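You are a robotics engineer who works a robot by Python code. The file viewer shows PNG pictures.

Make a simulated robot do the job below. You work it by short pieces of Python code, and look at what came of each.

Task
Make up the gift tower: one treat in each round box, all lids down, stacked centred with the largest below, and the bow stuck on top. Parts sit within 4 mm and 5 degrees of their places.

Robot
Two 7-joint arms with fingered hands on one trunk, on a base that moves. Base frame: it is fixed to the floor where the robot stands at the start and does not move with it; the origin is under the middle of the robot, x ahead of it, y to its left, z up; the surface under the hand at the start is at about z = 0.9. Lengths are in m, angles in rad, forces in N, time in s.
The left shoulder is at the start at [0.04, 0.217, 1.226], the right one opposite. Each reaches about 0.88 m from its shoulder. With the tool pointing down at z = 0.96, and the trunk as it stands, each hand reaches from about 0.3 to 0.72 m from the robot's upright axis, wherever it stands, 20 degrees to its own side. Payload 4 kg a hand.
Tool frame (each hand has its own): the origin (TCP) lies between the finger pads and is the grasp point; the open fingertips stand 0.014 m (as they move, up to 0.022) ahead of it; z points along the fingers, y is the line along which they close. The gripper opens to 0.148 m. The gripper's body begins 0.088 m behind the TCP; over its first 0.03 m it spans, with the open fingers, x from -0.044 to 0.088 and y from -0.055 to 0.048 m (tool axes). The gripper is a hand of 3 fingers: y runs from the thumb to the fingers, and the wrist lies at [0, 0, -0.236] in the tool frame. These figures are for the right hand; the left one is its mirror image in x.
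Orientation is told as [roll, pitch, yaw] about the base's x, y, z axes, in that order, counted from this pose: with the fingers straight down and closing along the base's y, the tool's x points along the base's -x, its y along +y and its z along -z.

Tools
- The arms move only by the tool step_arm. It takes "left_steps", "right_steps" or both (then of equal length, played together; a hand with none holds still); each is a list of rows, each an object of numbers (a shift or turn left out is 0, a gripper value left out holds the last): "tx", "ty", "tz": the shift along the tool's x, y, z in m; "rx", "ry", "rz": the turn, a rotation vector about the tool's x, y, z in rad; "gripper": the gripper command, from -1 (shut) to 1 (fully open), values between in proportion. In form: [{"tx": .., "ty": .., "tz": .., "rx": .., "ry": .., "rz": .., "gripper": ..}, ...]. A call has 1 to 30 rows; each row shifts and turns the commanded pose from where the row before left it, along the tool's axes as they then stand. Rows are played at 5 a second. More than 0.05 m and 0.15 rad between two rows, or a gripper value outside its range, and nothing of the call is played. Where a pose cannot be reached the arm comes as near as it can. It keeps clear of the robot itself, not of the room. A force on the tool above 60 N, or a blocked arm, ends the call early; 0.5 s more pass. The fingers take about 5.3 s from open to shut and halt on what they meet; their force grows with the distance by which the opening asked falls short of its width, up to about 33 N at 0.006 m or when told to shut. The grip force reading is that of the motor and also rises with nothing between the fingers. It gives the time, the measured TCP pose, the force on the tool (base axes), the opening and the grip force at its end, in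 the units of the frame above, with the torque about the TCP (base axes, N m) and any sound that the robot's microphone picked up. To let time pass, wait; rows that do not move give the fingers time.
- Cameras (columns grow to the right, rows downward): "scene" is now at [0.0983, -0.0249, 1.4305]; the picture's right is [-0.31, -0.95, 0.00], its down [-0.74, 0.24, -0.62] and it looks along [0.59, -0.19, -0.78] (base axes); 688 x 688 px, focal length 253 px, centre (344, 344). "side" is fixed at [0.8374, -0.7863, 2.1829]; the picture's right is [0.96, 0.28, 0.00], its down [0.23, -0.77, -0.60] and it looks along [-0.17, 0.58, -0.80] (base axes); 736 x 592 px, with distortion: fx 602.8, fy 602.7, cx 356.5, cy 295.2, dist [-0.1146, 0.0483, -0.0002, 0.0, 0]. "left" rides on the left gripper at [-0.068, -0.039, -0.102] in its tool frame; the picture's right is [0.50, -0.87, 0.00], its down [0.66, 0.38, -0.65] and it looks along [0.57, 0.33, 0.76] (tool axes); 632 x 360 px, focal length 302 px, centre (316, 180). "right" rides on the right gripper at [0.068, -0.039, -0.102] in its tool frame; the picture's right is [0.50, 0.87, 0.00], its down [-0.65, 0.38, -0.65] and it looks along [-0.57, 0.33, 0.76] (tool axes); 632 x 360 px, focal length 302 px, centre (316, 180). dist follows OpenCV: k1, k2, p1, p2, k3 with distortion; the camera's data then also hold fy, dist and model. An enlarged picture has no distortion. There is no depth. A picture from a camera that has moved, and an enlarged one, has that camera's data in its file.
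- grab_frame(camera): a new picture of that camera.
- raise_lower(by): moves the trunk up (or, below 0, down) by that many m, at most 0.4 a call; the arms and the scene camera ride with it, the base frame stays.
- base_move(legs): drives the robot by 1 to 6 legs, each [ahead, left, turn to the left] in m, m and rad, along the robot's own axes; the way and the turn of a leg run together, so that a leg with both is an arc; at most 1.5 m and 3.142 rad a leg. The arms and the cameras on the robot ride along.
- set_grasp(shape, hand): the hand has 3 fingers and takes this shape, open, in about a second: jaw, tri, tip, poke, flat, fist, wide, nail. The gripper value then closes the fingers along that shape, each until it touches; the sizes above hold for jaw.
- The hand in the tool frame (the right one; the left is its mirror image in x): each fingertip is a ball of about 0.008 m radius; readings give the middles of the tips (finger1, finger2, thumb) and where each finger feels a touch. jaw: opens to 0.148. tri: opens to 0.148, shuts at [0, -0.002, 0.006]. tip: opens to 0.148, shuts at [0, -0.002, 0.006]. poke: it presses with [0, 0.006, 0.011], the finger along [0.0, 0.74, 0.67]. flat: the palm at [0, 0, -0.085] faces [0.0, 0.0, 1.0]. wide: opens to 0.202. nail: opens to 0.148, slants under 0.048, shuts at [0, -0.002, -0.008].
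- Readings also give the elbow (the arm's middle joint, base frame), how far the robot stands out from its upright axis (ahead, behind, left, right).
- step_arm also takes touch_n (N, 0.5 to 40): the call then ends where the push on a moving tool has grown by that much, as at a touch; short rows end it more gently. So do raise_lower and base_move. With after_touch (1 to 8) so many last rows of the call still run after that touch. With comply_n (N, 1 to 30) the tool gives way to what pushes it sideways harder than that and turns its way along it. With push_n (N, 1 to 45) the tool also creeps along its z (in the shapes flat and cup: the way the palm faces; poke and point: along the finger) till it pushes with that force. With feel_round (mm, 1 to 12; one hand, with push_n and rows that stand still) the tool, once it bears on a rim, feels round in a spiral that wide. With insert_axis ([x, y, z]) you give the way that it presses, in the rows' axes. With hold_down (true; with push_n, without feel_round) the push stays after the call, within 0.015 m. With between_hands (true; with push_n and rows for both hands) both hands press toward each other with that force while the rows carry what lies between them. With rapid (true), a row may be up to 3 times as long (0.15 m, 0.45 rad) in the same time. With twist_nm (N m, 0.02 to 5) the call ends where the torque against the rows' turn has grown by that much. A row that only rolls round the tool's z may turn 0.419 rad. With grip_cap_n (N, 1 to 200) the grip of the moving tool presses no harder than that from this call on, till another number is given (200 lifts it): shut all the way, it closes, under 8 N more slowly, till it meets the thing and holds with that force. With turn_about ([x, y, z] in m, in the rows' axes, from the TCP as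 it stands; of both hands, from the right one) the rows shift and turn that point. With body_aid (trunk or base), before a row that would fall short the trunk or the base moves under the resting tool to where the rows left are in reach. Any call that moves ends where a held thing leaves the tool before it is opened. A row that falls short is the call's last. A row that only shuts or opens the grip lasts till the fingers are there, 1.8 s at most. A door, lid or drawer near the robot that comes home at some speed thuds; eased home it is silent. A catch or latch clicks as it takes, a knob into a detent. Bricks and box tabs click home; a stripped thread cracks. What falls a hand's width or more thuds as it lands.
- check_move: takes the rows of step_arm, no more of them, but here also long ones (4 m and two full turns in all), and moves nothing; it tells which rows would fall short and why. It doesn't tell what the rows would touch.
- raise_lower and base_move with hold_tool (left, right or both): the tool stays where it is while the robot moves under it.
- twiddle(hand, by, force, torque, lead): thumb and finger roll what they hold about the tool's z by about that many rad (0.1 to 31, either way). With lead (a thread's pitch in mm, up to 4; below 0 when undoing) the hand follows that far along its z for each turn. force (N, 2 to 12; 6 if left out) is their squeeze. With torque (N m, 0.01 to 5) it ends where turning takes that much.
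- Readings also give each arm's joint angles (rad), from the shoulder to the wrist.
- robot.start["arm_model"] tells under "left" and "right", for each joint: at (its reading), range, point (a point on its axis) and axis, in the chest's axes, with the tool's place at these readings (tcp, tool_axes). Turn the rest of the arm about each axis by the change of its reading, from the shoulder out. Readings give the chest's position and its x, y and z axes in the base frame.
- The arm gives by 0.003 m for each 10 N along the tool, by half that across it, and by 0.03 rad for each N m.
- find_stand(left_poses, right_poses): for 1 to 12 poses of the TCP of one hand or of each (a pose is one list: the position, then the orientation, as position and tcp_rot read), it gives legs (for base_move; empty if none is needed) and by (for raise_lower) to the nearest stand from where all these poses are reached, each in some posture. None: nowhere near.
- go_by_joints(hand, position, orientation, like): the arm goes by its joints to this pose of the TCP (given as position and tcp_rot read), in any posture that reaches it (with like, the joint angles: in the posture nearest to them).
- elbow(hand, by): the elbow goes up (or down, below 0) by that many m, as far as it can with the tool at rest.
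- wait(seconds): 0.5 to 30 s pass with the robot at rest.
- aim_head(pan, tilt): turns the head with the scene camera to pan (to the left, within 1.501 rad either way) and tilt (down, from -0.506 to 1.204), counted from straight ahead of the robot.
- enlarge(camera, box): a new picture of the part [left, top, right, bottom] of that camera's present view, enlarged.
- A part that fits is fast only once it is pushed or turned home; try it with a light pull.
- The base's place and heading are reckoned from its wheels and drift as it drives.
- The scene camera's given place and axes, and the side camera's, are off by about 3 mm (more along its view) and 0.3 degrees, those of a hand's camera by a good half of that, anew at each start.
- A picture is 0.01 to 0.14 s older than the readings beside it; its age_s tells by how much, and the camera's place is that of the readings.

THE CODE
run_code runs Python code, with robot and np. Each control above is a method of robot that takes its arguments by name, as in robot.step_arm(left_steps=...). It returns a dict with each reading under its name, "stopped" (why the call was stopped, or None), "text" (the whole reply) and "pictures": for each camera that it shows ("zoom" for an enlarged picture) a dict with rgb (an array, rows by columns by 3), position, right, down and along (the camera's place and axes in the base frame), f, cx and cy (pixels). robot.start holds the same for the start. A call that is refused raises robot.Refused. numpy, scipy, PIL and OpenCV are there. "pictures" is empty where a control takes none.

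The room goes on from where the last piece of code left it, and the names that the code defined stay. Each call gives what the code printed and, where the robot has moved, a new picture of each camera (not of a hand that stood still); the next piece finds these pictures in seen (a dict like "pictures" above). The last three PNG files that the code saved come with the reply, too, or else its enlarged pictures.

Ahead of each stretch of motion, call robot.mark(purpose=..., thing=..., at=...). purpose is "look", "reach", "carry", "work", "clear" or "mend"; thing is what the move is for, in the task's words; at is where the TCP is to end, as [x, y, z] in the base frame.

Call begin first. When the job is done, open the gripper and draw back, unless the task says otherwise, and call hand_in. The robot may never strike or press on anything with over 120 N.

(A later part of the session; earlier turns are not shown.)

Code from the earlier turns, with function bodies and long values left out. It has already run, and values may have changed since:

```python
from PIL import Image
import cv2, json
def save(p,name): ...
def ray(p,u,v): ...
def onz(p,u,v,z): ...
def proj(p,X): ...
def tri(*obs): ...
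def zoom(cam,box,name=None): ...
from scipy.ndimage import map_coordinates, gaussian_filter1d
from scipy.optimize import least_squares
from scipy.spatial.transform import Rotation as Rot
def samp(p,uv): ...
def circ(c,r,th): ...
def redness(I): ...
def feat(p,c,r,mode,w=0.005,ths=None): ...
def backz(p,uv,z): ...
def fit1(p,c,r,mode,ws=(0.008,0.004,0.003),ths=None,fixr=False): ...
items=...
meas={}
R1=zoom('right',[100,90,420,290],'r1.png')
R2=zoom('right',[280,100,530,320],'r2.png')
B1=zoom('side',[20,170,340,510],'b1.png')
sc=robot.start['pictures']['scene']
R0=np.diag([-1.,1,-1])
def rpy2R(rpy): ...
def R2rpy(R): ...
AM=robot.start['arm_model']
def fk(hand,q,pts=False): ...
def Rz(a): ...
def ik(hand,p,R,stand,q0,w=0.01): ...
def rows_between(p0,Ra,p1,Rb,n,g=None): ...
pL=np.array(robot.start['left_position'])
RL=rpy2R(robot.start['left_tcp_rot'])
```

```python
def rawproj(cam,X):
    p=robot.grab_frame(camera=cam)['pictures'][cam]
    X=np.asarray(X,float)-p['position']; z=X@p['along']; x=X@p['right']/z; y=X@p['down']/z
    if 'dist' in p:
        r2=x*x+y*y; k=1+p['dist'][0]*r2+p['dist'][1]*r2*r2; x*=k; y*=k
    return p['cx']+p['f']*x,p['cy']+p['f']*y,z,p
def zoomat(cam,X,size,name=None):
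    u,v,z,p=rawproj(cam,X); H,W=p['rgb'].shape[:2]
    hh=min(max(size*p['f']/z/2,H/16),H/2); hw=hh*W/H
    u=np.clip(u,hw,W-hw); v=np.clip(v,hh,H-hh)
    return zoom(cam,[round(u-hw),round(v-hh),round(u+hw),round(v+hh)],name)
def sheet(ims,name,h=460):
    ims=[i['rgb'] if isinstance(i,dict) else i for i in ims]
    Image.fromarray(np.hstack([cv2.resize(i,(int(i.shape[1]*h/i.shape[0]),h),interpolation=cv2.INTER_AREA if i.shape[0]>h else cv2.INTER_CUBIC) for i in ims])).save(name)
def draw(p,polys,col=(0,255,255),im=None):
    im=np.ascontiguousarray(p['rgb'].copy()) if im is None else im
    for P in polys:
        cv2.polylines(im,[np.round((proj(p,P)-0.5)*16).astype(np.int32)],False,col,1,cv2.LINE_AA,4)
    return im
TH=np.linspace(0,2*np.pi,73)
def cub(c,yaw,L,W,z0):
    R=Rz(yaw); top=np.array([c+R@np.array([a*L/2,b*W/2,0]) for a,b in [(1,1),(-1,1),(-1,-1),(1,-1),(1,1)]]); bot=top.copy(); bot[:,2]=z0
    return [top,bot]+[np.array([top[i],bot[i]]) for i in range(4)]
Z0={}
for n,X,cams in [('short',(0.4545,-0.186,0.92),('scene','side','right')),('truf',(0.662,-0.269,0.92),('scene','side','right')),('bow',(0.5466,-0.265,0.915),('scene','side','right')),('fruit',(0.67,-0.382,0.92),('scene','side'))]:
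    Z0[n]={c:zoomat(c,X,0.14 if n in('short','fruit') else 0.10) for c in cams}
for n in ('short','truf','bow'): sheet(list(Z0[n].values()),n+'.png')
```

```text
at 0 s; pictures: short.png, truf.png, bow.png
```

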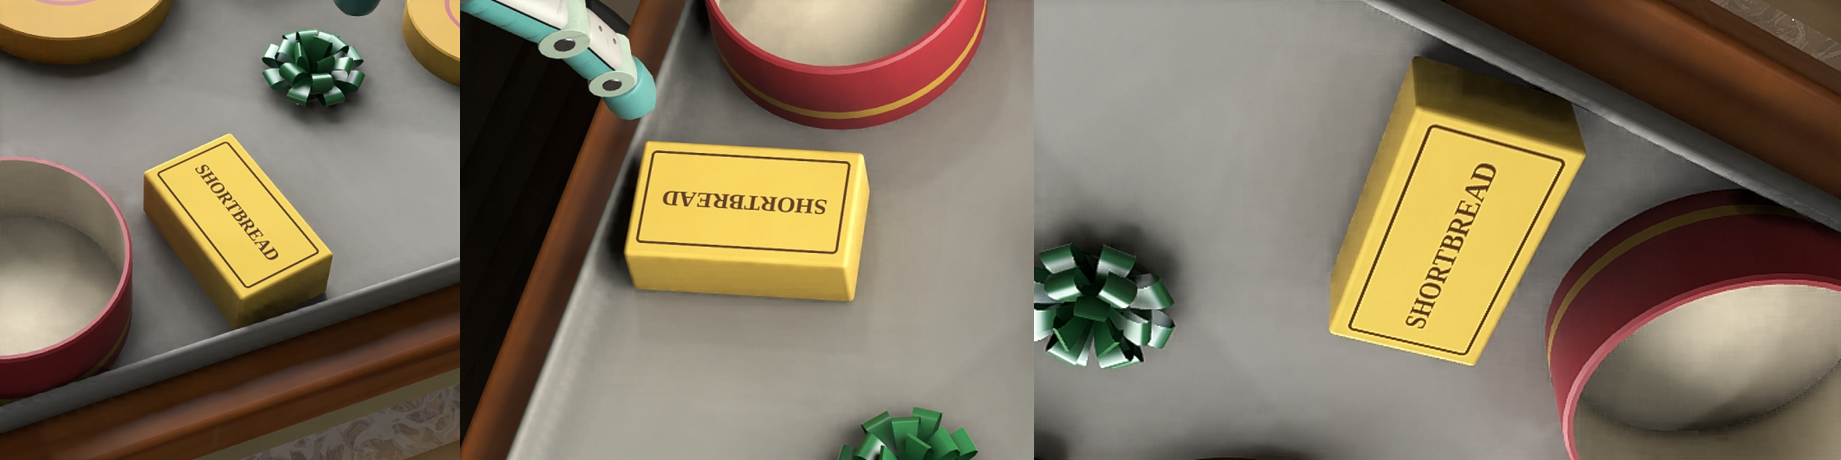

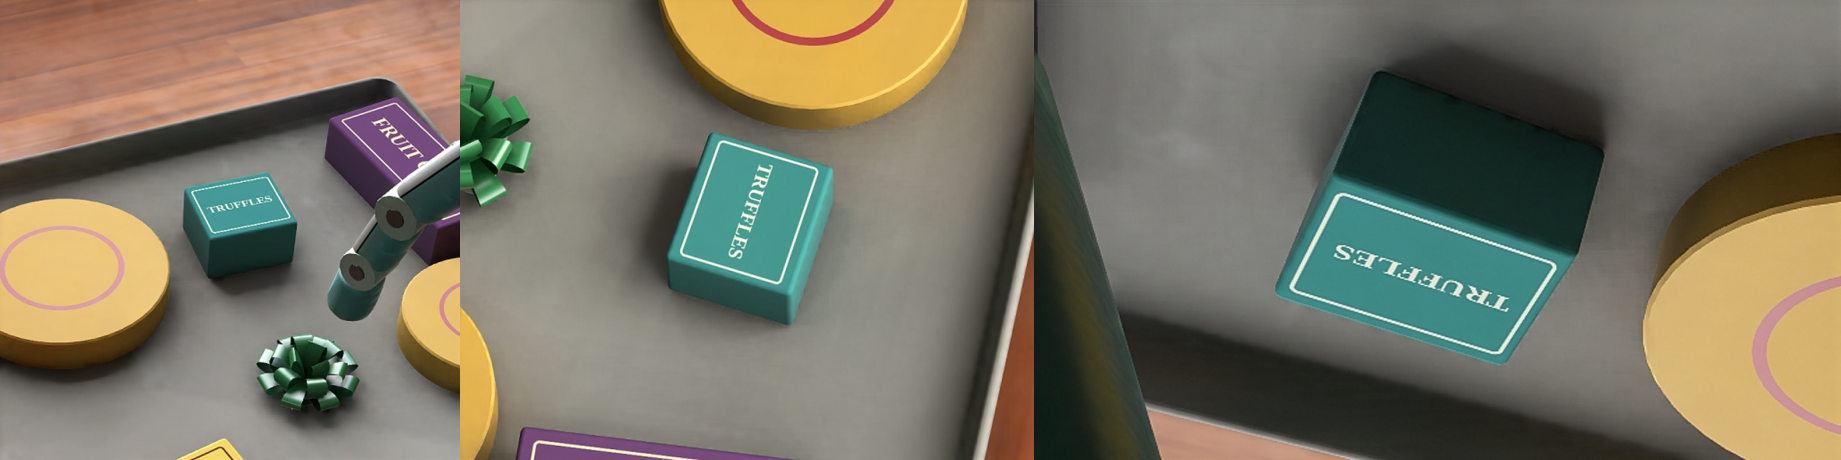

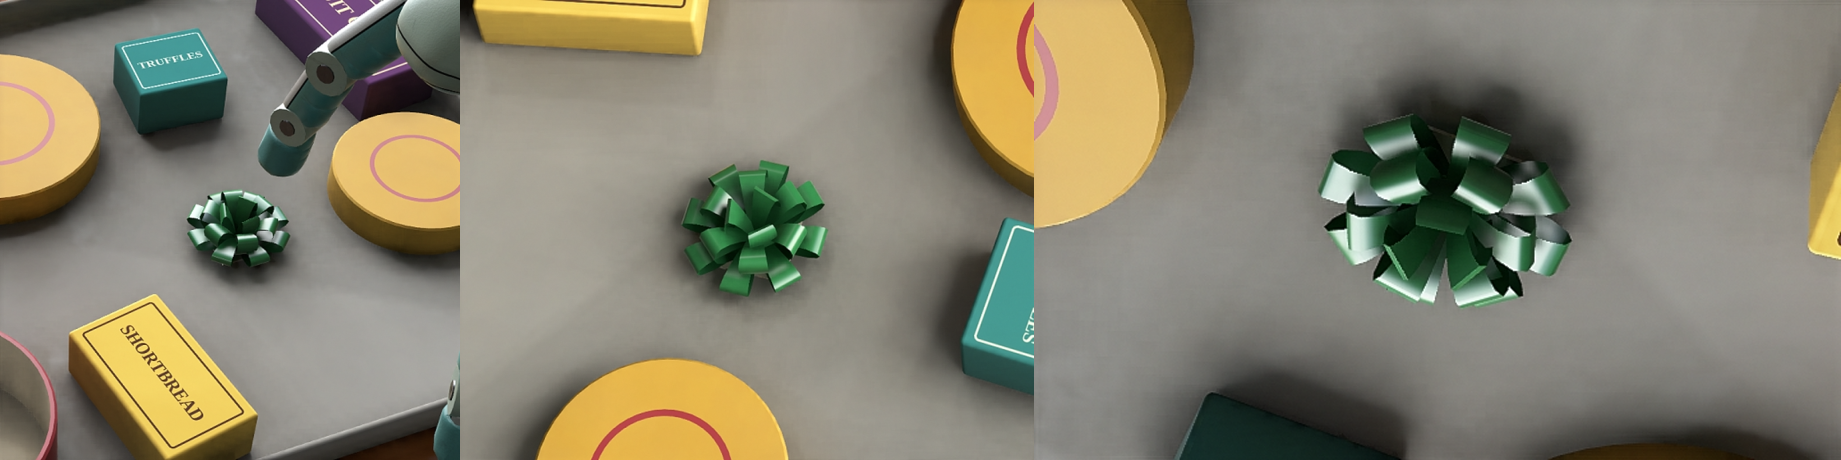

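```python
def rectfeat(p,c,yaw,L,W,sign,w):
    R=Rz(yaw); out=[]; ss=np.linspace(-w,w,61)
    for k,(ax,s) in enumerate([(0,1),(0,-1),(1,1),(1,-1)]):
        for t in np.linspace(-0.75,0.75,15):
            loc=np.zeros((61,3)); loc[:,ax]=s*((L,W)[ax]/2+ss); loc[:,1-ax]=t*(L,W)[1-ax]/2
            X=c+loc@R.T; I=samp(p,proj(p,X))
            if np.isnan(I).any(): continue
            g=-sign*gaussian_filter1d(I[:,1]+I[:,0],0.0006/(ss[1]-ss[0]),order=2,mode='nearest',truncate=5); j=np.argmax(g)
            if j<2 or j>58: continue
            jj=j+0.5*(g[j-1]-g[j+1])/(g[j-1]-2*g[j]+g[j+1])
            out.append((k,*proj(p,X[0]+(X[-1]-X[0])*jj/60)))
    return np.array(out)
def rectres(p,F,c,yaw,L,W):
    P=(backz(p,F[:,1:],c[2])-c)@Rz(yaw); k=F[:,0].astype(int)
    return np.choose(k,[P[:,0]-L/2,-P[:,0]-L/2,P[:,1]-W/2,-P[:,1]-W/2])
def fitrect(p,c,yaw,L,W,sign,ws=(0.005,0.003,0.002),mode='size'):
    c=np.array(c,float)
    for w in ws:
        F=rectfeat(p,c,yaw,L,W,sign,w)
        if mode=='size':
            s=least_squares(lambda x:rectres(p,F,np.r_[x[:2],c[2]],x[2],x[3],x[4]),[c[0],c[1],yaw,L,W],loss='cauchy',f_scale=0.0003); c[:2]=s.x[:2]; yaw,L,W=s.x[2:]
        elif mode=='z':
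            s=least_squares(lambda x:rectres(p,F,x[:3],x[3],L,W),[*c,yaw],loss='cauchy',f_scale=0.0003); c=s.x[:3]; yaw=s.x[3]
        else:
            s=least_squares(lambda x:rectres(p,F,np.r_[x[:2],c[2]],x[2],L,W),[c[0],c[1],yaw],loss='cauchy',f_scale=0.0003); c[:2]=s.x[:2]; yaw=s.x[2]
    return c,yaw,L,W,np.median(abs(s.fun)),F[abs(s.fun)<0.0004]
T0={'short':((0.4550,-0.1853,0.936),np.radians(13.5),0.081,0.042,-1),'truf':((0.663,-0.269,0.938),np.radians(90),0.045,0.040,1),'fruit':((0.6706,-0.381,0.936),np.radians(9),0.107,0.042,1)}
FT={}
for n,t in T0.items():
    obs=[]
    for c,p in Z0[n].items():
        f=fitrect(p,*t); FT[n,c]=f; print(n,c,f[0],round(np.degrees(f[1]),2),np.array(f[2:5])*1000,len(f[5])); obs.append((p,*proj(p,f[0])))
    print('  ',tri(*obs))
for n,p in [('Mlid',R1),('Llid',R2),('Mbox',R2),('Slid',R1)]:
    c,r,m,a,b=items[n]; f=fit1(p,meas[n][2][0],meas[n][0][1],m,ws=(0.006,0.004,0.003)); print(n,f,tri((a,*proj(a,meas[n][0][0])),(b,*proj(b,meas[n][1][0])),(p,*proj(p,f[0]))))
dims={'short':(0.088,0.048),'truf':(0.051,0.046),'fruit':(0.115,0.048)}
for n in T0:
    sheet([draw(p,cub(FT[n,c][0],FT[n,c][1],*dims[n],0.904)) for c,p in Z0[n].items()],n+'.png',500)
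```

```text
short scene [ 0.4546 -0.1878  0.936 ] 12.52 [81.5545 39.2446  0.0143] 60
short side [ 0.455  -0.1844  0.936 ] 12.78 [76.3734 39.1023  0.0087] 60
short right [ 0.4517 -0.1857  0.936 ] 12.79 [80.1611 38.6991  0.0065] 60
   (array([ 0.4537, -0.1859,  0.9362]), [np.float64(0.0017812623997781262), np.float64(0.0018867773873142827), np.float64(0.0018914505267781073)])
truf scene [ 0.6591 -0.272   0.938 ] 88.59 [45.936  37.7867  0.0356] 60
truf side [ 0.6631 -0.269   0.938 ] 88.92 [45.9292 37.5648  0.005 ] 60
truf right [ 0.6639 -0.2693  0.938 ] 89.42 [45.1599 37.8262  0.1285] 35
   (array([ 0.6618, -0.2704,  0.9383]), [np.float64(0.002941828090865263), np.float64(0.001805290835747301), np.float64(0.0012934930447457858)])
fruit scene [ 0.67   -0.3851  0.936 ] 9.28 [107.9131  41.8891   0.0773] 37
fruit side [ 0.67   -0.3816  0.936 ] 9.4 [102.6479  39.1651   0.0076] 60
   (array([ 0.6694, -0.3832,  0.9374]), [np.float64(0.001336762622078381), np.float64(0.0013367626220783942)])
Mlid (array([ 0.6465, -0.1628,  0.9265]), np.float64(0.03255983193062453), np.float64(5.397614313744706e-05), 120) (array([ 0.6535, -0.1619,  0.9243]), [np.float64(0.0022435525016714407), np.float64(0.0030657303343388865), np.float64(0.0027181353160360164)])
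Llid (array([0.596 , 0.0016, 0.9261]), np.float64(0.04066760867153234), np.float64(5.773236878106949e-05), 120) (array([0.6025, 0.0051, 0.924 ]), [np.float64(0.0019307931263524462), np.float64(0.0026519446687560577), np.float64(0.0028759271891958963)])
Mbox (array([ 0.4491, -0.0785,  0.95  ]), np.float64(0.052195159749257494), np.float64(0.00011095283854926571), 120) (array([ 0.4529, -0.0767,  0.9486]), [np.float64(0.002535141779645779), np.float64(0.002312804446052867), np.float64(0.0025323599774363784)])
Slid (array([ 0.5445, -0.3681,  0.9259]), np.float64(0.024467087916159966), np.float64(3.563198876486637e-05), 120) (array([ 0.5488, -0.3699,  0.9241]), [np.float64(0.0027095116172698433), np.float64(0.0032300823142743205), np.float64(0.0020954492575775705)])
at 0 s; pictures: fruit.png
```

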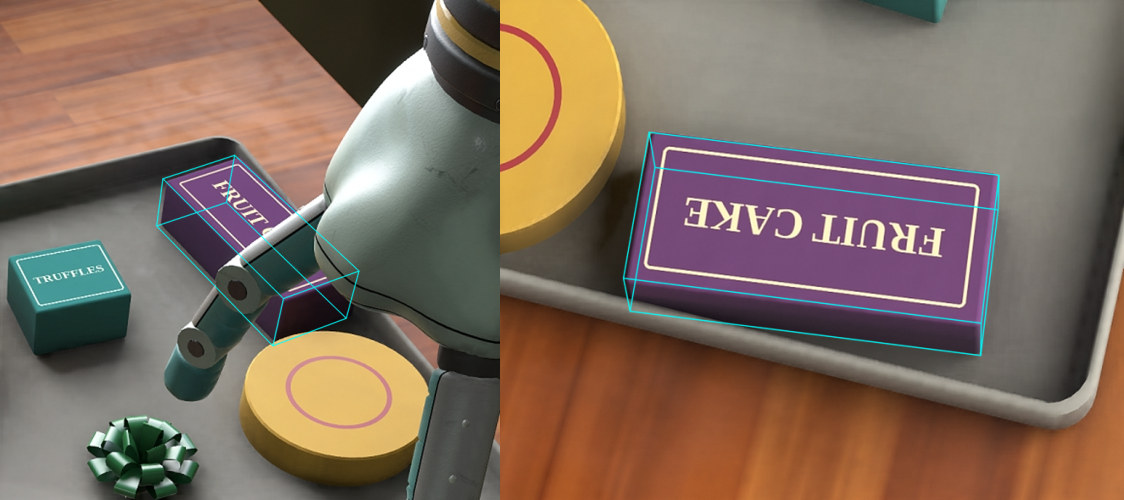

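```python
_n=[0]
def nm(s='p'):
    _n[0]+=1; return f'{s}_{_n[0]:03d}.png'
T0={'short':((0.4550,-0.1853,0.936),np.radians(12.8),0.0765,0.039,-1),'truf':((0.663,-0.269,0.938),np.radians(89),0.046,0.0376,1),'fruit':((0.6700,-0.3816,0.936),np.radians(9.4),0.1027,0.0392,1)}
off={'scene':np.array([-0.003,-0.0035,0]),'side':np.zeros(3),'right':np.array([-0.005,-0.002,0])}
for n,t in T0.items():
    obs=[]
    for c,p in Z0[n].items():
        f=fitrect(p,t[0]+off[c],*t[1:],ws=(0.003,0.003,0.002)); FT[n,c]=f; print(n,c,f[0],round(np.degrees(f[1]),2),np.array(f[2:5])*1000,len(f[5])); obs.append((p,*proj(p,f[0])))
    print('  ',tri(*obs))
dims={'short':(0.086,0.048),'truf':(0.054,0.046),'fruit':(0.113,0.048)}
for n in T0:
    sheet([draw(p,cub(FT[n,c][0],FT[n,c][1],*dims[n],0.904)+cub(*FT[n,c][:4],0.9)[:1]) for c,p in Z0[n].items()],nm(n),500)
```

```text
short scene [ 0.4523 -0.1883  0.936 ] 12.51 [76.918  39.2399  0.0104] 60
short side [ 0.455  -0.1844  0.936 ] 12.78 [76.3734 39.1023  0.0087] 60
short right [ 0.4495 -0.1862  0.936 ] 12.82 [75.7198 38.6983  0.0072] 60
   (array([ 0.4527, -0.186 ,  0.935 ]), [np.float64(0.0025563914494758366), np.float64(0.0028245844337267205), np.float64(0.0022758771222522746)])
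truf scene [ 0.6591 -0.272   0.938 ] 88.59 [45.936  37.7867  0.0356] 60
truf side [ 0.6631 -0.269   0.938 ] 88.92 [45.9292 37.5648  0.005 ] 60
truf right [ 0.656  -0.2692  0.938 ] 89.07 [45.1984 39.0508  0.0225] 45
   (array([ 0.6614, -0.27  ,  0.9359]), [np.float64(0.0029124933723138255), np.float64(0.002242954209038587), np.float64(0.0017770340543867085)])
fruit scene [ 0.668  -0.3866  0.936 ] 8.81 [103.5333  39.1813   0.0466] 49
fruit side [ 0.67   -0.3816  0.936 ] 9.4 [102.6479  39.1651   0.0076] 60
   (array([ 0.6686, -0.384 ,  0.9372]), [np.float64(0.0025198498584916716), np.float64(0.0025198498584916304)])
at 0 s; pictures: fruit_003.png
```

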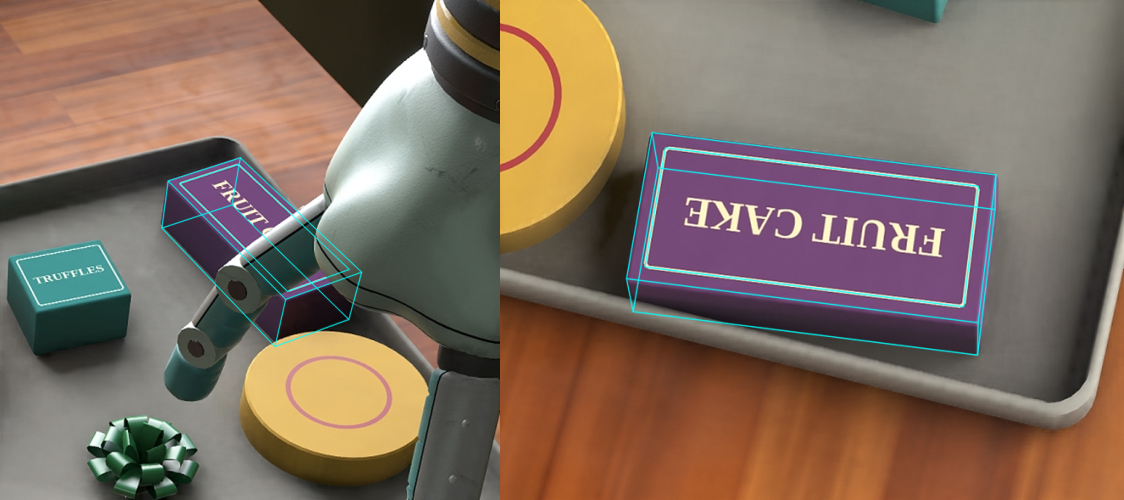

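View /workdir/runs/start0/short_001.png

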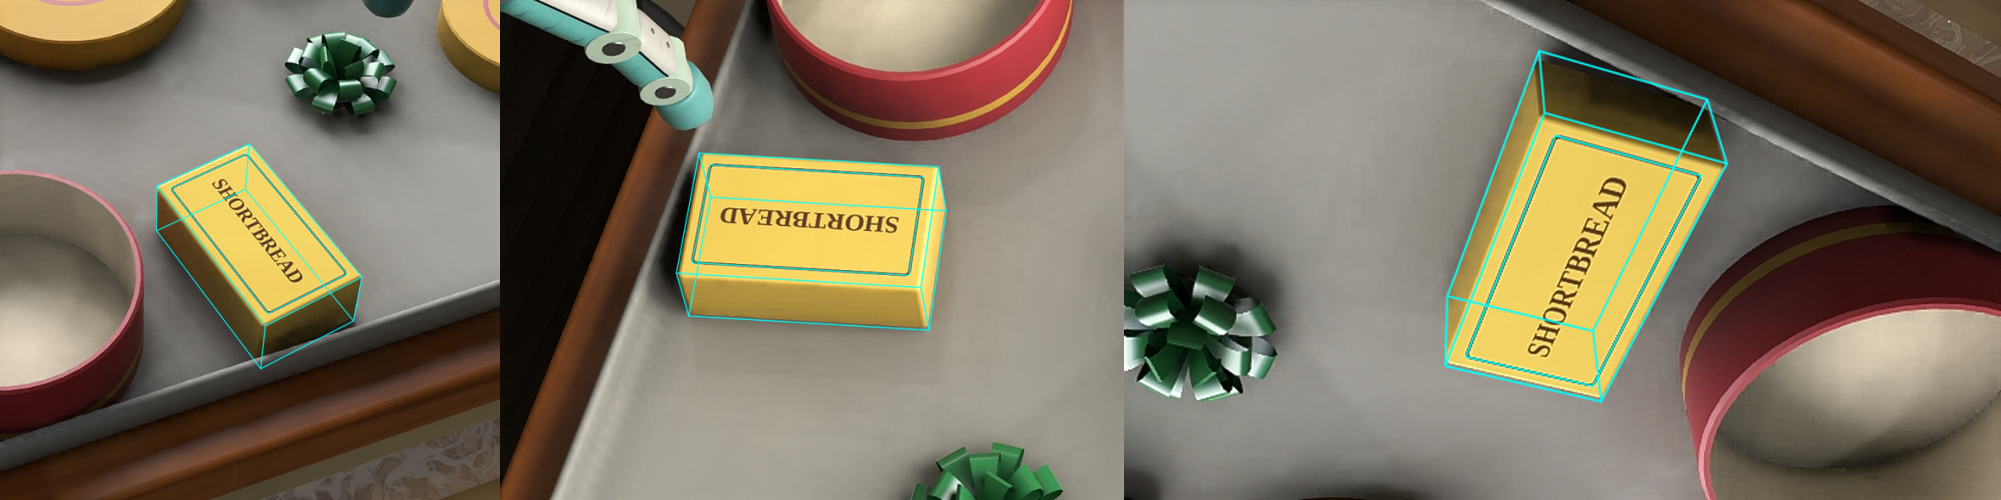

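View /workdir/runs/start0/truf_002.png

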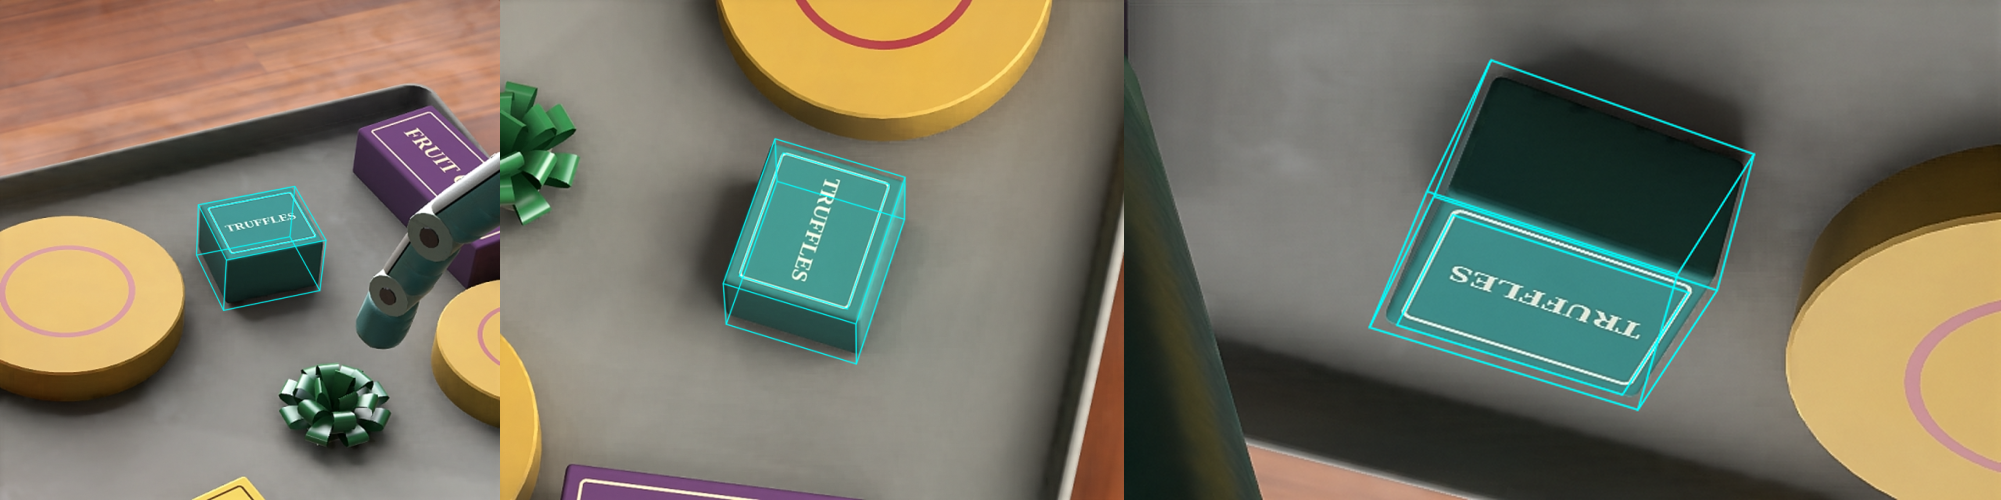

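```python
ST=dict(robot.start)
def upd(r,show=True,hand=None):
    for k,v in r.items():
        if k!='pictures': ST[k]=v
    if show:
        other={'left':'right_','right':'left_'}.get(hand,'@@')
        print('\n'.join(l for l in r['text'].split('\n') if not l.startswith((other,'stands out','head pan','trunk travel')) ))
    return r
def pose(h): return np.array(ST[h+'_position']),rpy2R(ST[h+'_tcp_rot'])
def leg_to(x,y,h):
    x0,y0,h0=ST['robot x, y, heading']; dh=h-h0
    d=Rz(-h0-dh/2)[:2,:2]@np.array([x-x0,y-y0]); k=(dh/2)/np.sin(dh/2) if abs(dh)>1e-6 else 1
    return [float(d[0]*k),float(d[1]*k),float(dh)]
lg=leg_to(0.025,0.46,np.radians(-42)); print(lg)
robot.mark(purpose='reach',thing='largest round box',at=[0.947,0.622,0.93])
r=upd(robot.base_move(legs=[lg]))
```

```text
[-0.14650708664093906, 0.45158381513911644, -0.7360382858376184]
t: 3.4
left_position: [0.4093, 0.2422, 1.164]
left_tcp_rot: [0.0, 0.001, -0.748]
left_wrist_force: [0.8, -0.5, 0.0]
left_torque: [-0.03, 0.0, 0.01]
left_gripper_width: 0.1478
left_gripper_force: 0.0
left_shape: jaw
left_fingertips: [[-0.0714, 0.0409, 0.0055], [0.0706, 0.041, 0.0056], [0.0009, -0.0816, 0.0058]]
left_joint angles: [1.962, 0.461, -1.538, 1.794, -1.894, 2.086, -0.916]
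left_elbow: [0.5273, 0.4913, 1.3557]
right_position: [0.1163, 0.0365, 1.0762]
right_tcp_rot: [0.0, 0.0, -0.749]
right_wrist_force: [0.6, 0.6, 0.3]
right_torque: [0.04, -0.01, 0.0]
right_gripper_width: 0.1481
right_gripper_force: 0.1
right_shape: jaw
right_fingertips: [[0.0714, 0.0409, 0.0063], [-0.0707, 0.0402, 0.0065], [0.0, -0.0824, 0.006]]
right_joint angles: [1.541, 0.998, -1.194, 2.26, -2.229, 2.346, 1.988]
right_elbow: [-0.1328, -0.0719, 1.2321]
robot x, y, heading: [0.0245, 0.4773, -0.751]
chest position: [0.0279, 0.4755, 1.2258]
chest axes: [[0.7327, -0.6805, -0.0038], [0.6806, 0.7327, 0.0003], [0.0026, -0.0028, 1.0]]
at 3 s; pictures: scene, right, left, side
```

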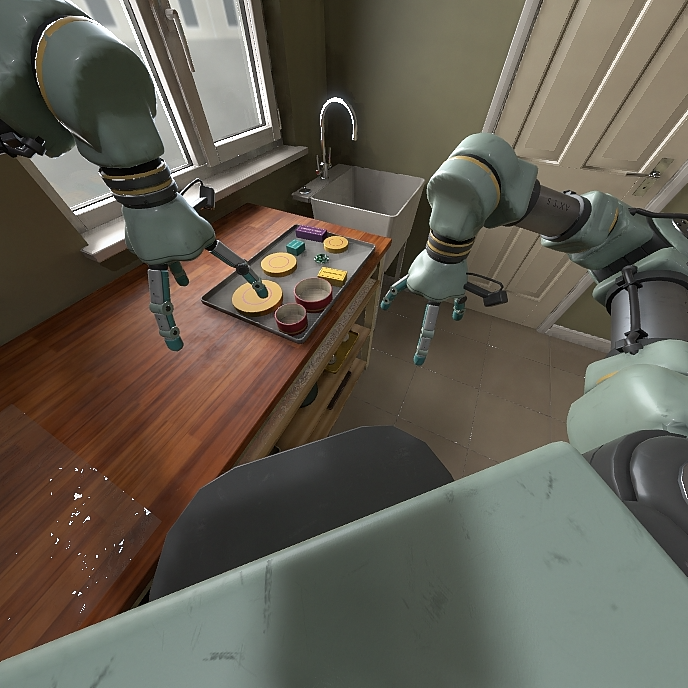

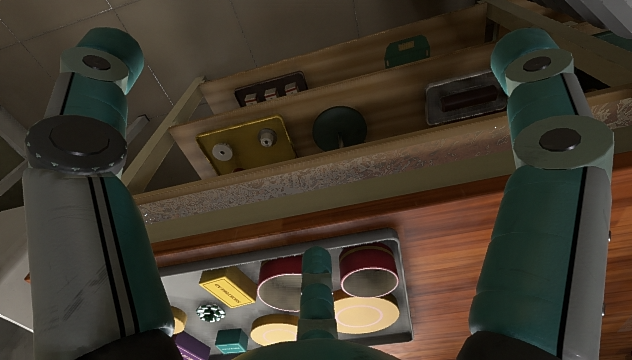

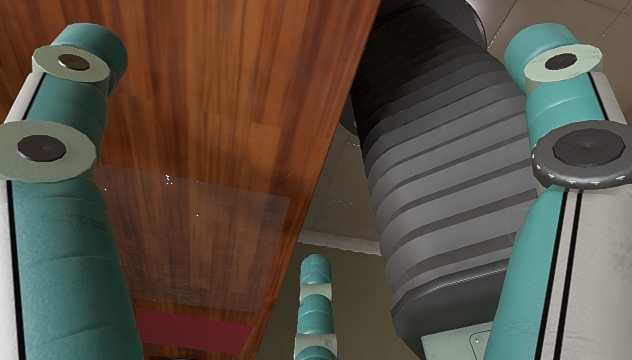

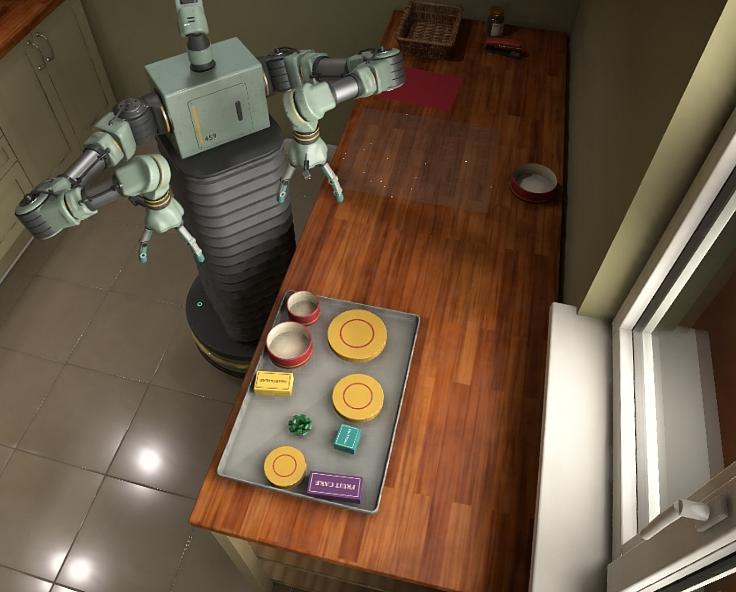

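```python
for n in ('Sbox','Mbox','Mlid','Slid'):
    X=meas[n][2][0]; p=zoomat('scene',X,0.2); f=fit1(p,X,meas[n][0][1],items[n][2],ws=(0.014,0.008,0.004,0.003)); print(n,f,f[0]-meas[n][1][0])
from scipy.spatial.transform import Slerp
def gval(w,wmax=0.148): return float(np.clip(2*w/wmax-1,-1,1))
def plan(h,wps,vmax=0.045,wmax=0.14,blend=0.04,vend=0.010,vstart=0.012,acc=0.012,start=None):
    """wps: list of (position, R or None). Corners are rounded; returns poses, one per row."""
    p0,Ra=start or pose(h); P=[p0]+[np.array(w[0],float) for w in wps]; Rs=[Ra]
    for w in wps: Rs.append(w[1])
    seg=[max(np.linalg.norm(P[i+1]-P[i]),1e-6) for i in range(len(wps))]; S=np.r_[0,np.cumsum(seg)]
    idx=[i for i,R in enumerate(Rs) if R is not None]
    sl=Slerp(S[idx],Rot.from_matrix([Rs[i] for i in idx]))
    ss=np.linspace(0,S[-1],1200); lin=lambda s:np.stack([np.interp(s,S,np.array(P)[:,k]) for k in range(3)],-1); X=lin(ss)
    for i in range(1,len(wps)):
        b=blend[i-1] if hasattr(blend,'__len__') else blend
        a0=min(b,seg[i-1]*(0.7 if i==1 else 0.5)); a1=min(b,seg[i]*(0.7 if i==len(wps)-1 else 0.5))
        m=(ss>S[i]-a0)&(ss<S[i]+a1); u=((ss[m]-S[i]+a0)/(a0+a1))[:,None]
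        X[m]=(1-u)**2*lin(S[i]-a0)+2*u*(1-u)*P[i]+u**2*lin(S[i]+a1)
    Q=sl(np.clip(ss,0,S[idx[-1]])); dx=np.linalg.norm(np.diff(X,axis=0),axis=1); dr=(Q[:-1].inv()*Q[1:]).magnitude()
    de=np.maximum(dx,dr*vmax/wmax)+1e-9; E=np.r_[0,np.cumsum(de)]; Em=(E[1:]+E[:-1])/2
    v=np.minimum(vmax,np.minimum(np.sqrt(vstart**2*0.25+2*acc*Em),np.sqrt(vend**2*0.25+2*acc*(E[-1]-Em))))
    T=np.r_[0,np.cumsum(de/v)]; n=max(1,int(np.ceil(T[-1])))
    sk=np.interp(np.linspace(0,T[-1],n+1)[1:],T,ss)
    return [(p0,Ra)]+[(np.array([np.interp(s,ss,X[:,k]) for k in range(3)]),sl(min(s,S[idx[-1]])).as_matrix()) for s in sk]
def torows(poses,g=None,g_from=0):
    rows=[]
    for i,((p,R),(pn,Rn)) in enumerate(zip(poses[:-1],poses[1:])):
        d=dict(zip(('tx','ty','tz','rx','ry','rz'),map(float,np.r_[R.T@(pn-p),Rot.from_matrix(R.T@Rn).as_rotvec()])))
        if g is not None and i>=g_from: d['gripper']=g
        rows.append(d)
    return rows
def check(h,rows):
    print(len(rows),'rows:',robot.check_move(**{h+'_steps':rows})['text'])
def play(h,rows,show=True,**kw):
    for i in range(0,len(rows),30):
        r=upd(robot.step_arm(**{h+'_steps':rows[i:i+30]},**kw),show and i+30>=len(rows),h)
        if r['stopped']:
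            print('STOPPED',r['stopped']); break
    return r
def Rtool(yaw,lean=0): return rpy2R([0,-np.radians(lean),np.radians(yaw)])
def stand():
    x,y,h=ST['robot x, y, heading']; return (x,y,h,ST['chest position'][2]-1.2267)
def iktrace(h,poses,st=None,q=None,every=4):
    q=np.array(ST[h+'_joint angles']) if q is None else q
    for i,(p,R) in enumerate(poses):
        q,e,a=ik(h,p,R,st or stand(),q)
        if i%every==0 or i==len(poses)-1 or e>0.002: print(i,p.round(3),q.round(2),round(e,4),round(a,3))
    return q
LB=np.array([0.969,0.686,0.947]); yawg=-19; Rg=Rtool(yawg,42)
Pg=LB-0.068*Rg[:,1]; Pg[2]=0.932; print(Pg,Rg)
hov=Pg+np.array([-0.01,0,0.075])
ps=plan('left',[(hov,Rg)]); rows=torows(ps,gval(0.036)); check('left',rows); iktrace('left',ps+[(Pg,Rg)])
check('left',torows(ps+[(Pg,Rg)]))
```

```text
Sbox (array([0.443 , 0.0351, 0.9497]), np.float64(0.03920102276180727), np.float64(7.82706164859509e-05), 120) [-0.008  -0.0006  0.0017]
Mbox (array([ 0.4455, -0.0789,  0.95  ]), np.float64(0.053252398711383556), np.float64(9.632736143313364e-05), 120) [-0.0087  0.0001  0.002 ]
Mlid (array([ 0.6458, -0.1657,  0.9265]), np.float64(0.033198361054022), np.float64(7.923261426708711e-05), 120) [-0.0074 -0.0011  0.0005]
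Slid (array([ 0.5394, -0.3738,  0.9259]), np.float64(0.024875871474548512), np.float64(6.879357698744495e-05), 120) [-0.008  -0.0014 -0.0001]
[0.9469 0.6217 0.932 ] [[-0.7027  0.3256  0.6327]
 [ 0.2419  0.9455 -0.2178]
 [-0.6691  0.     -0.7431]]
18 rows: every row is in reach
left fingertips at the last pose, as now bent (base frame): [[1.004, 0.643, 1.051], [0.904, 0.677, 0.955], [0.914, 0.544, 1.003]]
0 [0.409 0.242 1.164] [ 1.95  0.46 -1.54  1.78 -1.89  2.08 -0.93] 0.0 0.0
4 [0.499 0.307 1.137] [ 1.95  0.73 -1.62  1.93 -2.03  2.02 -0.98] 0.0 0.0
8 [0.639 0.408 1.096] [ 1.92  1.11 -1.73  1.94 -2.24  1.84 -1.15] 0.0 0.0
12 [0.779 0.508 1.054] [ 1.79  1.34 -1.75  1.7  -2.28  1.45 -1.29] 0.0001 0.0
16 [0.911 0.603 1.015] [ 1.59  1.33 -1.72  1.19 -2.    0.93 -1.45] 0.0002 0.001
19 [0.947 0.622 0.932] [ 1.31  1.21 -1.65  0.86 -1.68  0.63 -1.61] 0.0005 0.001
19 rows: every row is in reach
left fingertips at the last pose, as now bent (base frame): [[1.014, 0.643, 0.976], [0.914, 0.677, 0.88], [0.924, 0.544, 0.928]]
at 3 s; pictures: scene, side, 053_zoom.png, 055_zoom.png, 057_zoom.png
```

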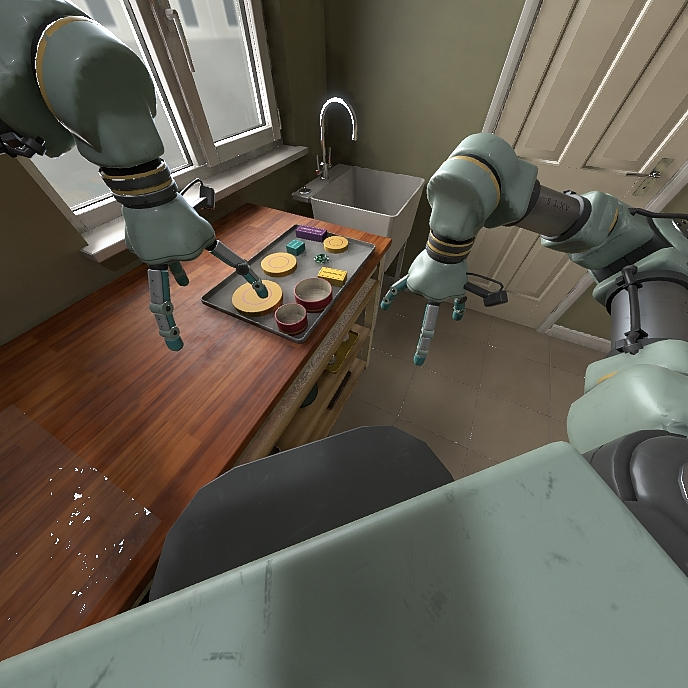

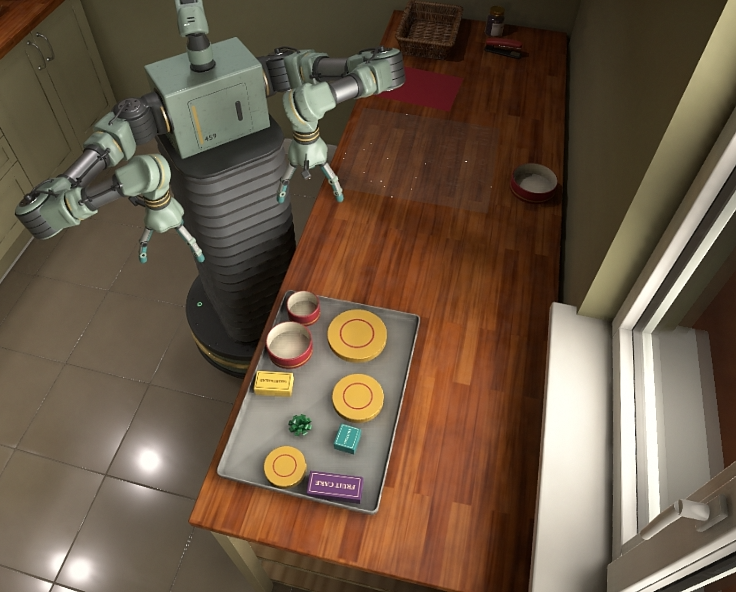

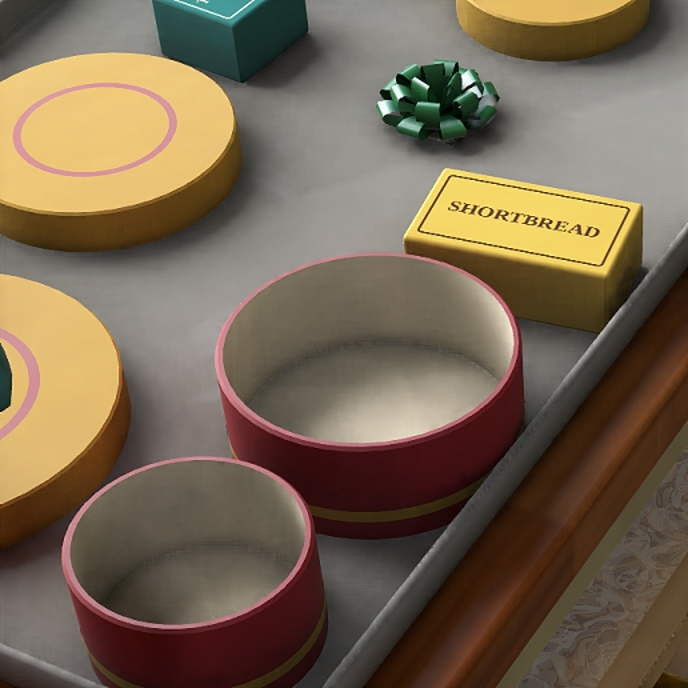

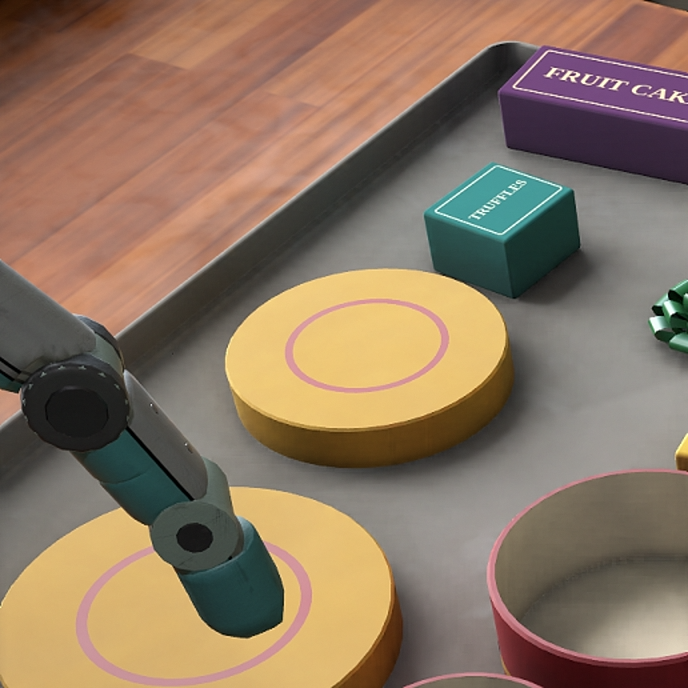

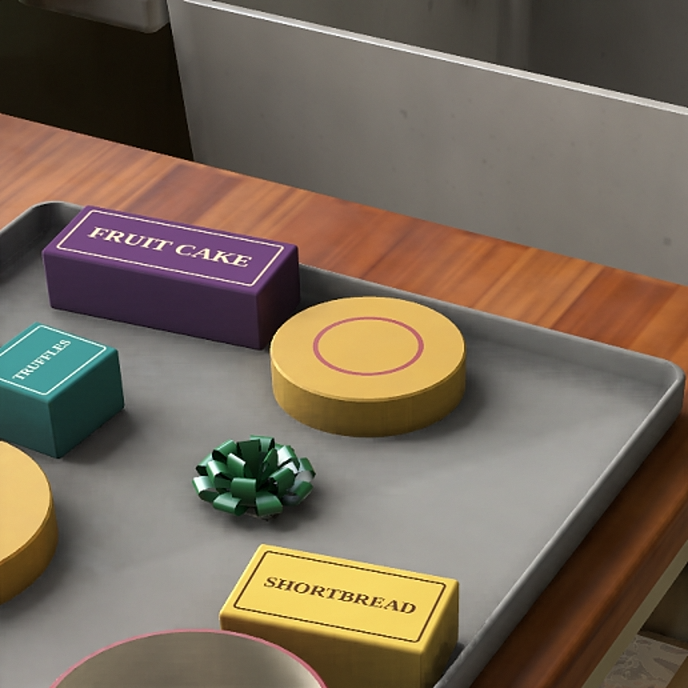

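```python
LB=np.array([0.961,0.686,0.947]); Rg=Rtool(30,35)
Pg=LB+0.070*Rg[:,1]; Pg[2]=0.932; print(Pg)
hov=Pg+np.array([-0.005,0,0.07])
ps=plan('left',[(hov,Rg)]); rows=torows(ps,gval(0.04)); q=iktrace('left',ps+[(Pg,Rg)])
check('left',torows(ps+[(Pg,Rg)]))
TW=np.array([0.50-0.008,0.22,0])
for yw in (20,0,-20):
    Rp=Rtool(yw,35); Pp=TW+0.07*Rp[:,1]; Pp[2]=0.932
    ps2=plan('left',[(Pg+[0,0,0.06],Rg),(Pp+[0,0,0.06],Rp),(Pp,Rp)],start=(Pg,Rg)); print(yw); iktrace('left',ps2,q=q,every=8)
    check('left',torows(ps[::3]+[(Pg,Rg)]+ps2[::2]+ps2[-1:]))
Image.new('RGB',(8,8)).save(nm())
```

```text
[0.926  0.7466 0.932 ]
0 [0.409 0.242 1.164] [ 1.95  0.46 -1.54  1.78 -1.89  2.08 -0.93] 0.0 0.0
4 [0.486 0.318 1.14 ] [ 1.97  0.71 -1.63  1.94 -2.01  2.09 -0.87] 0.0 0.0
8 [0.606 0.436 1.102] [ 2.01  1.07 -1.8   2.   -2.26  2.07 -0.9 ] 0.0 0.0
12 [0.726 0.555 1.064] [ 1.97  1.31 -1.9   1.82 -2.48  1.94 -0.94] 0.0 0.0
16 [0.847 0.674 1.025] [ 1.83  1.36 -1.9   1.39 -2.48  1.59 -0.86] 0.0001 0.0
20 [0.921 0.747 1.002] [ 1.65  1.24 -1.85  0.9  -2.32  1.29 -0.84] 0.0001 0.0
21 [0.926 0.747 0.932] [ 1.44  1.18 -1.82  0.78 -2.2   1.09 -0.75] 0.0003 0.0
21 rows: every row is in reach
left fingertips at the last pose, as now bent (base frame): [[0.959, 0.814, 0.968], [0.858, 0.755, 0.887], [0.97, 0.678, 0.927]]
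20
0 [0.926 0.747 0.932] [ 1.44  1.18 -1.82  0.77 -2.2   1.09 -0.76] 0.0 0.0
8 [0.757 0.577 0.992] [ 1.74  1.28 -1.92  1.83 -2.75  1.83 -0.32] 0.0001 0.0
16 [0.512 0.33  0.992] [ 1.68  0.51 -1.87  2.1  -2.76  2.38  0.22] 0.0 0.0
20 [0.468 0.286 0.932] [ 1.55  0.33 -1.89  1.98 -2.81  2.35  0.34] 0.0 0.0
19 rows: every row is in reach
left fingertips at the last pose, as now bent (base frame): [[0.512, 0.347, 0.968], [0.403, 0.307, 0.887], [0.499, 0.211, 0.927]]
0
0 [0.926 0.747 0.932] [ 1.44  1.18 -1.82  0.77 -2.2   1.09 -0.76] 0.0 0.0
8 [0.754 0.566 0.992] [ 1.73  1.31 -1.91  1.88 -2.74  1.75 -0.39] 0.0001 0.0
16 [0.508 0.307 0.99 ] [ 1.71  0.53 -1.91  2.2  -2.79  2.19  0.11] 0.0 0.0
19 [0.492 0.29  0.932] [ 1.64  0.43 -2.03  2.14 -2.81  2.06  0.27] 0.0 0.0
18 rows: every row is in reach
left fingertips at the last pose, as now bent (base frame): [[0.554, 0.332, 0.968], [0.437, 0.332, 0.887], [0.495, 0.209, 0.927]]
-20
0 [0.926 0.747 0.932] [ 1.44  1.18 -1.82  0.77 -2.2   1.09 -0.76] 0.0 0.0
8 [0.764 0.564 0.992] [ 1.71  1.35 -1.89  1.87 -2.7   1.62 -0.49] 0.0001 0.0
16 [0.53  0.302 0.989] [ 1.73  0.68 -1.95  2.27 -2.81  1.91 -0.1 ] 0.0 0.0
19 [0.516 0.286 0.932] [ 1.76  0.53 -2.21  2.21 -2.81  1.68  0.2 ] 0.0001 0.001
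18 rows: every row is in reach
left fingertips at the last pose, as now bent (base frame): [[0.588, 0.304, 0.968], [0.479, 0.344, 0.886], [0.491, 0.209, 0.927]]
at 3 s; pictures: scene, side, p_004.png
```

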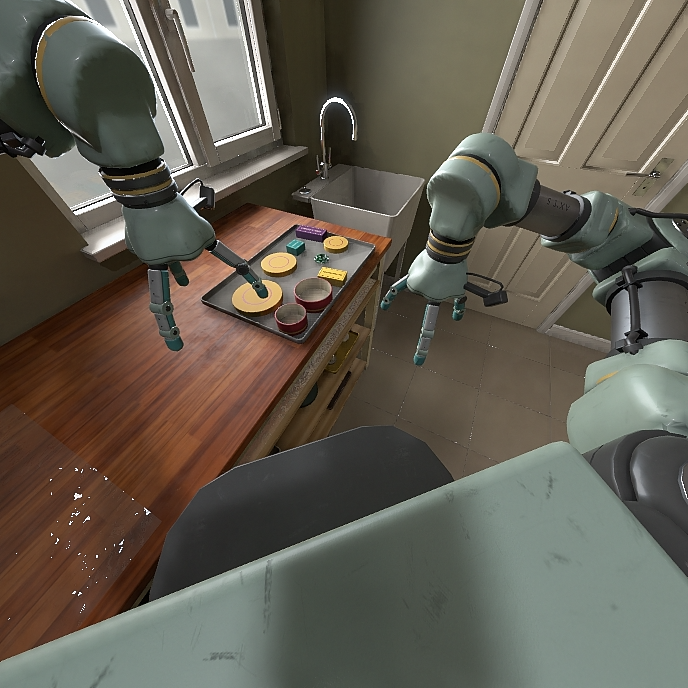

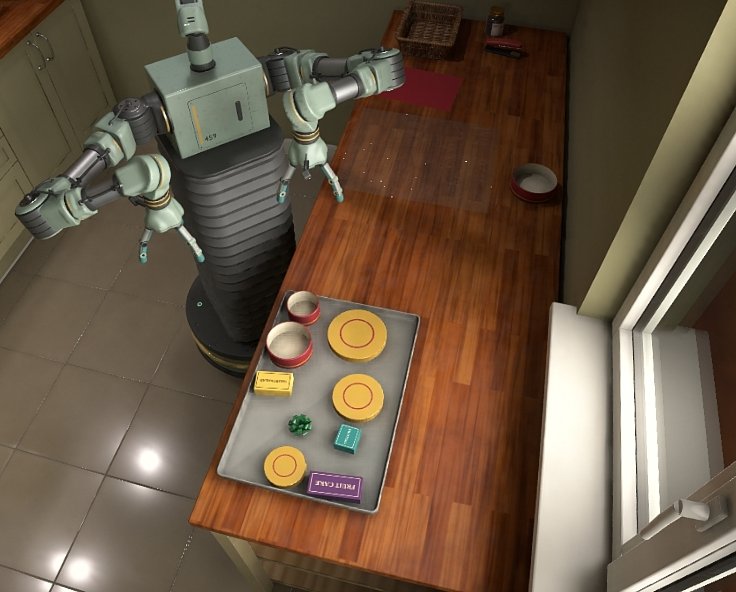

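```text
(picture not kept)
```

```python
robot.mark(purpose='reach',thing='largest round box',at=Pg.tolist())
r=play('left',rows)
```

```text
t: 8.8
left_position: [0.9222, 0.743, 1.0015]
left_tcp_rot: [0.0, -0.611, 0.522]
left_wrist_force: [-0.3, -0.5, 0.2]
left_torque: [-0.02, 0.05, 0.0]
left_gripper_width: 0.039
left_gripper_force: 0.0
left_shape: jaw
left_fingertips: [[-0.0243, 0.0139, 0.0062], [0.0235, 0.0142, 0.0066], [-0.0007, -0.0286, 0.006]]
left_joint angles: [1.63, 1.25, -1.796, 0.913, -2.354, 1.311, -0.85]
left_elbow: [0.5362, 0.7573, 1.228]
left joints allow a turn about the tool's z of: [2.269, -4.014]
robot x, y, heading: [0.0245, 0.4773, -0.751]
chest position: [0.0284, 0.4759, 1.2262]
chest axes: [[0.7326, -0.6806, -0.0035], [0.6806, 0.7326, -0.0011], [0.0034, -0.0016, 1.0]]
at 9 s; pictures: scene, left, side
```

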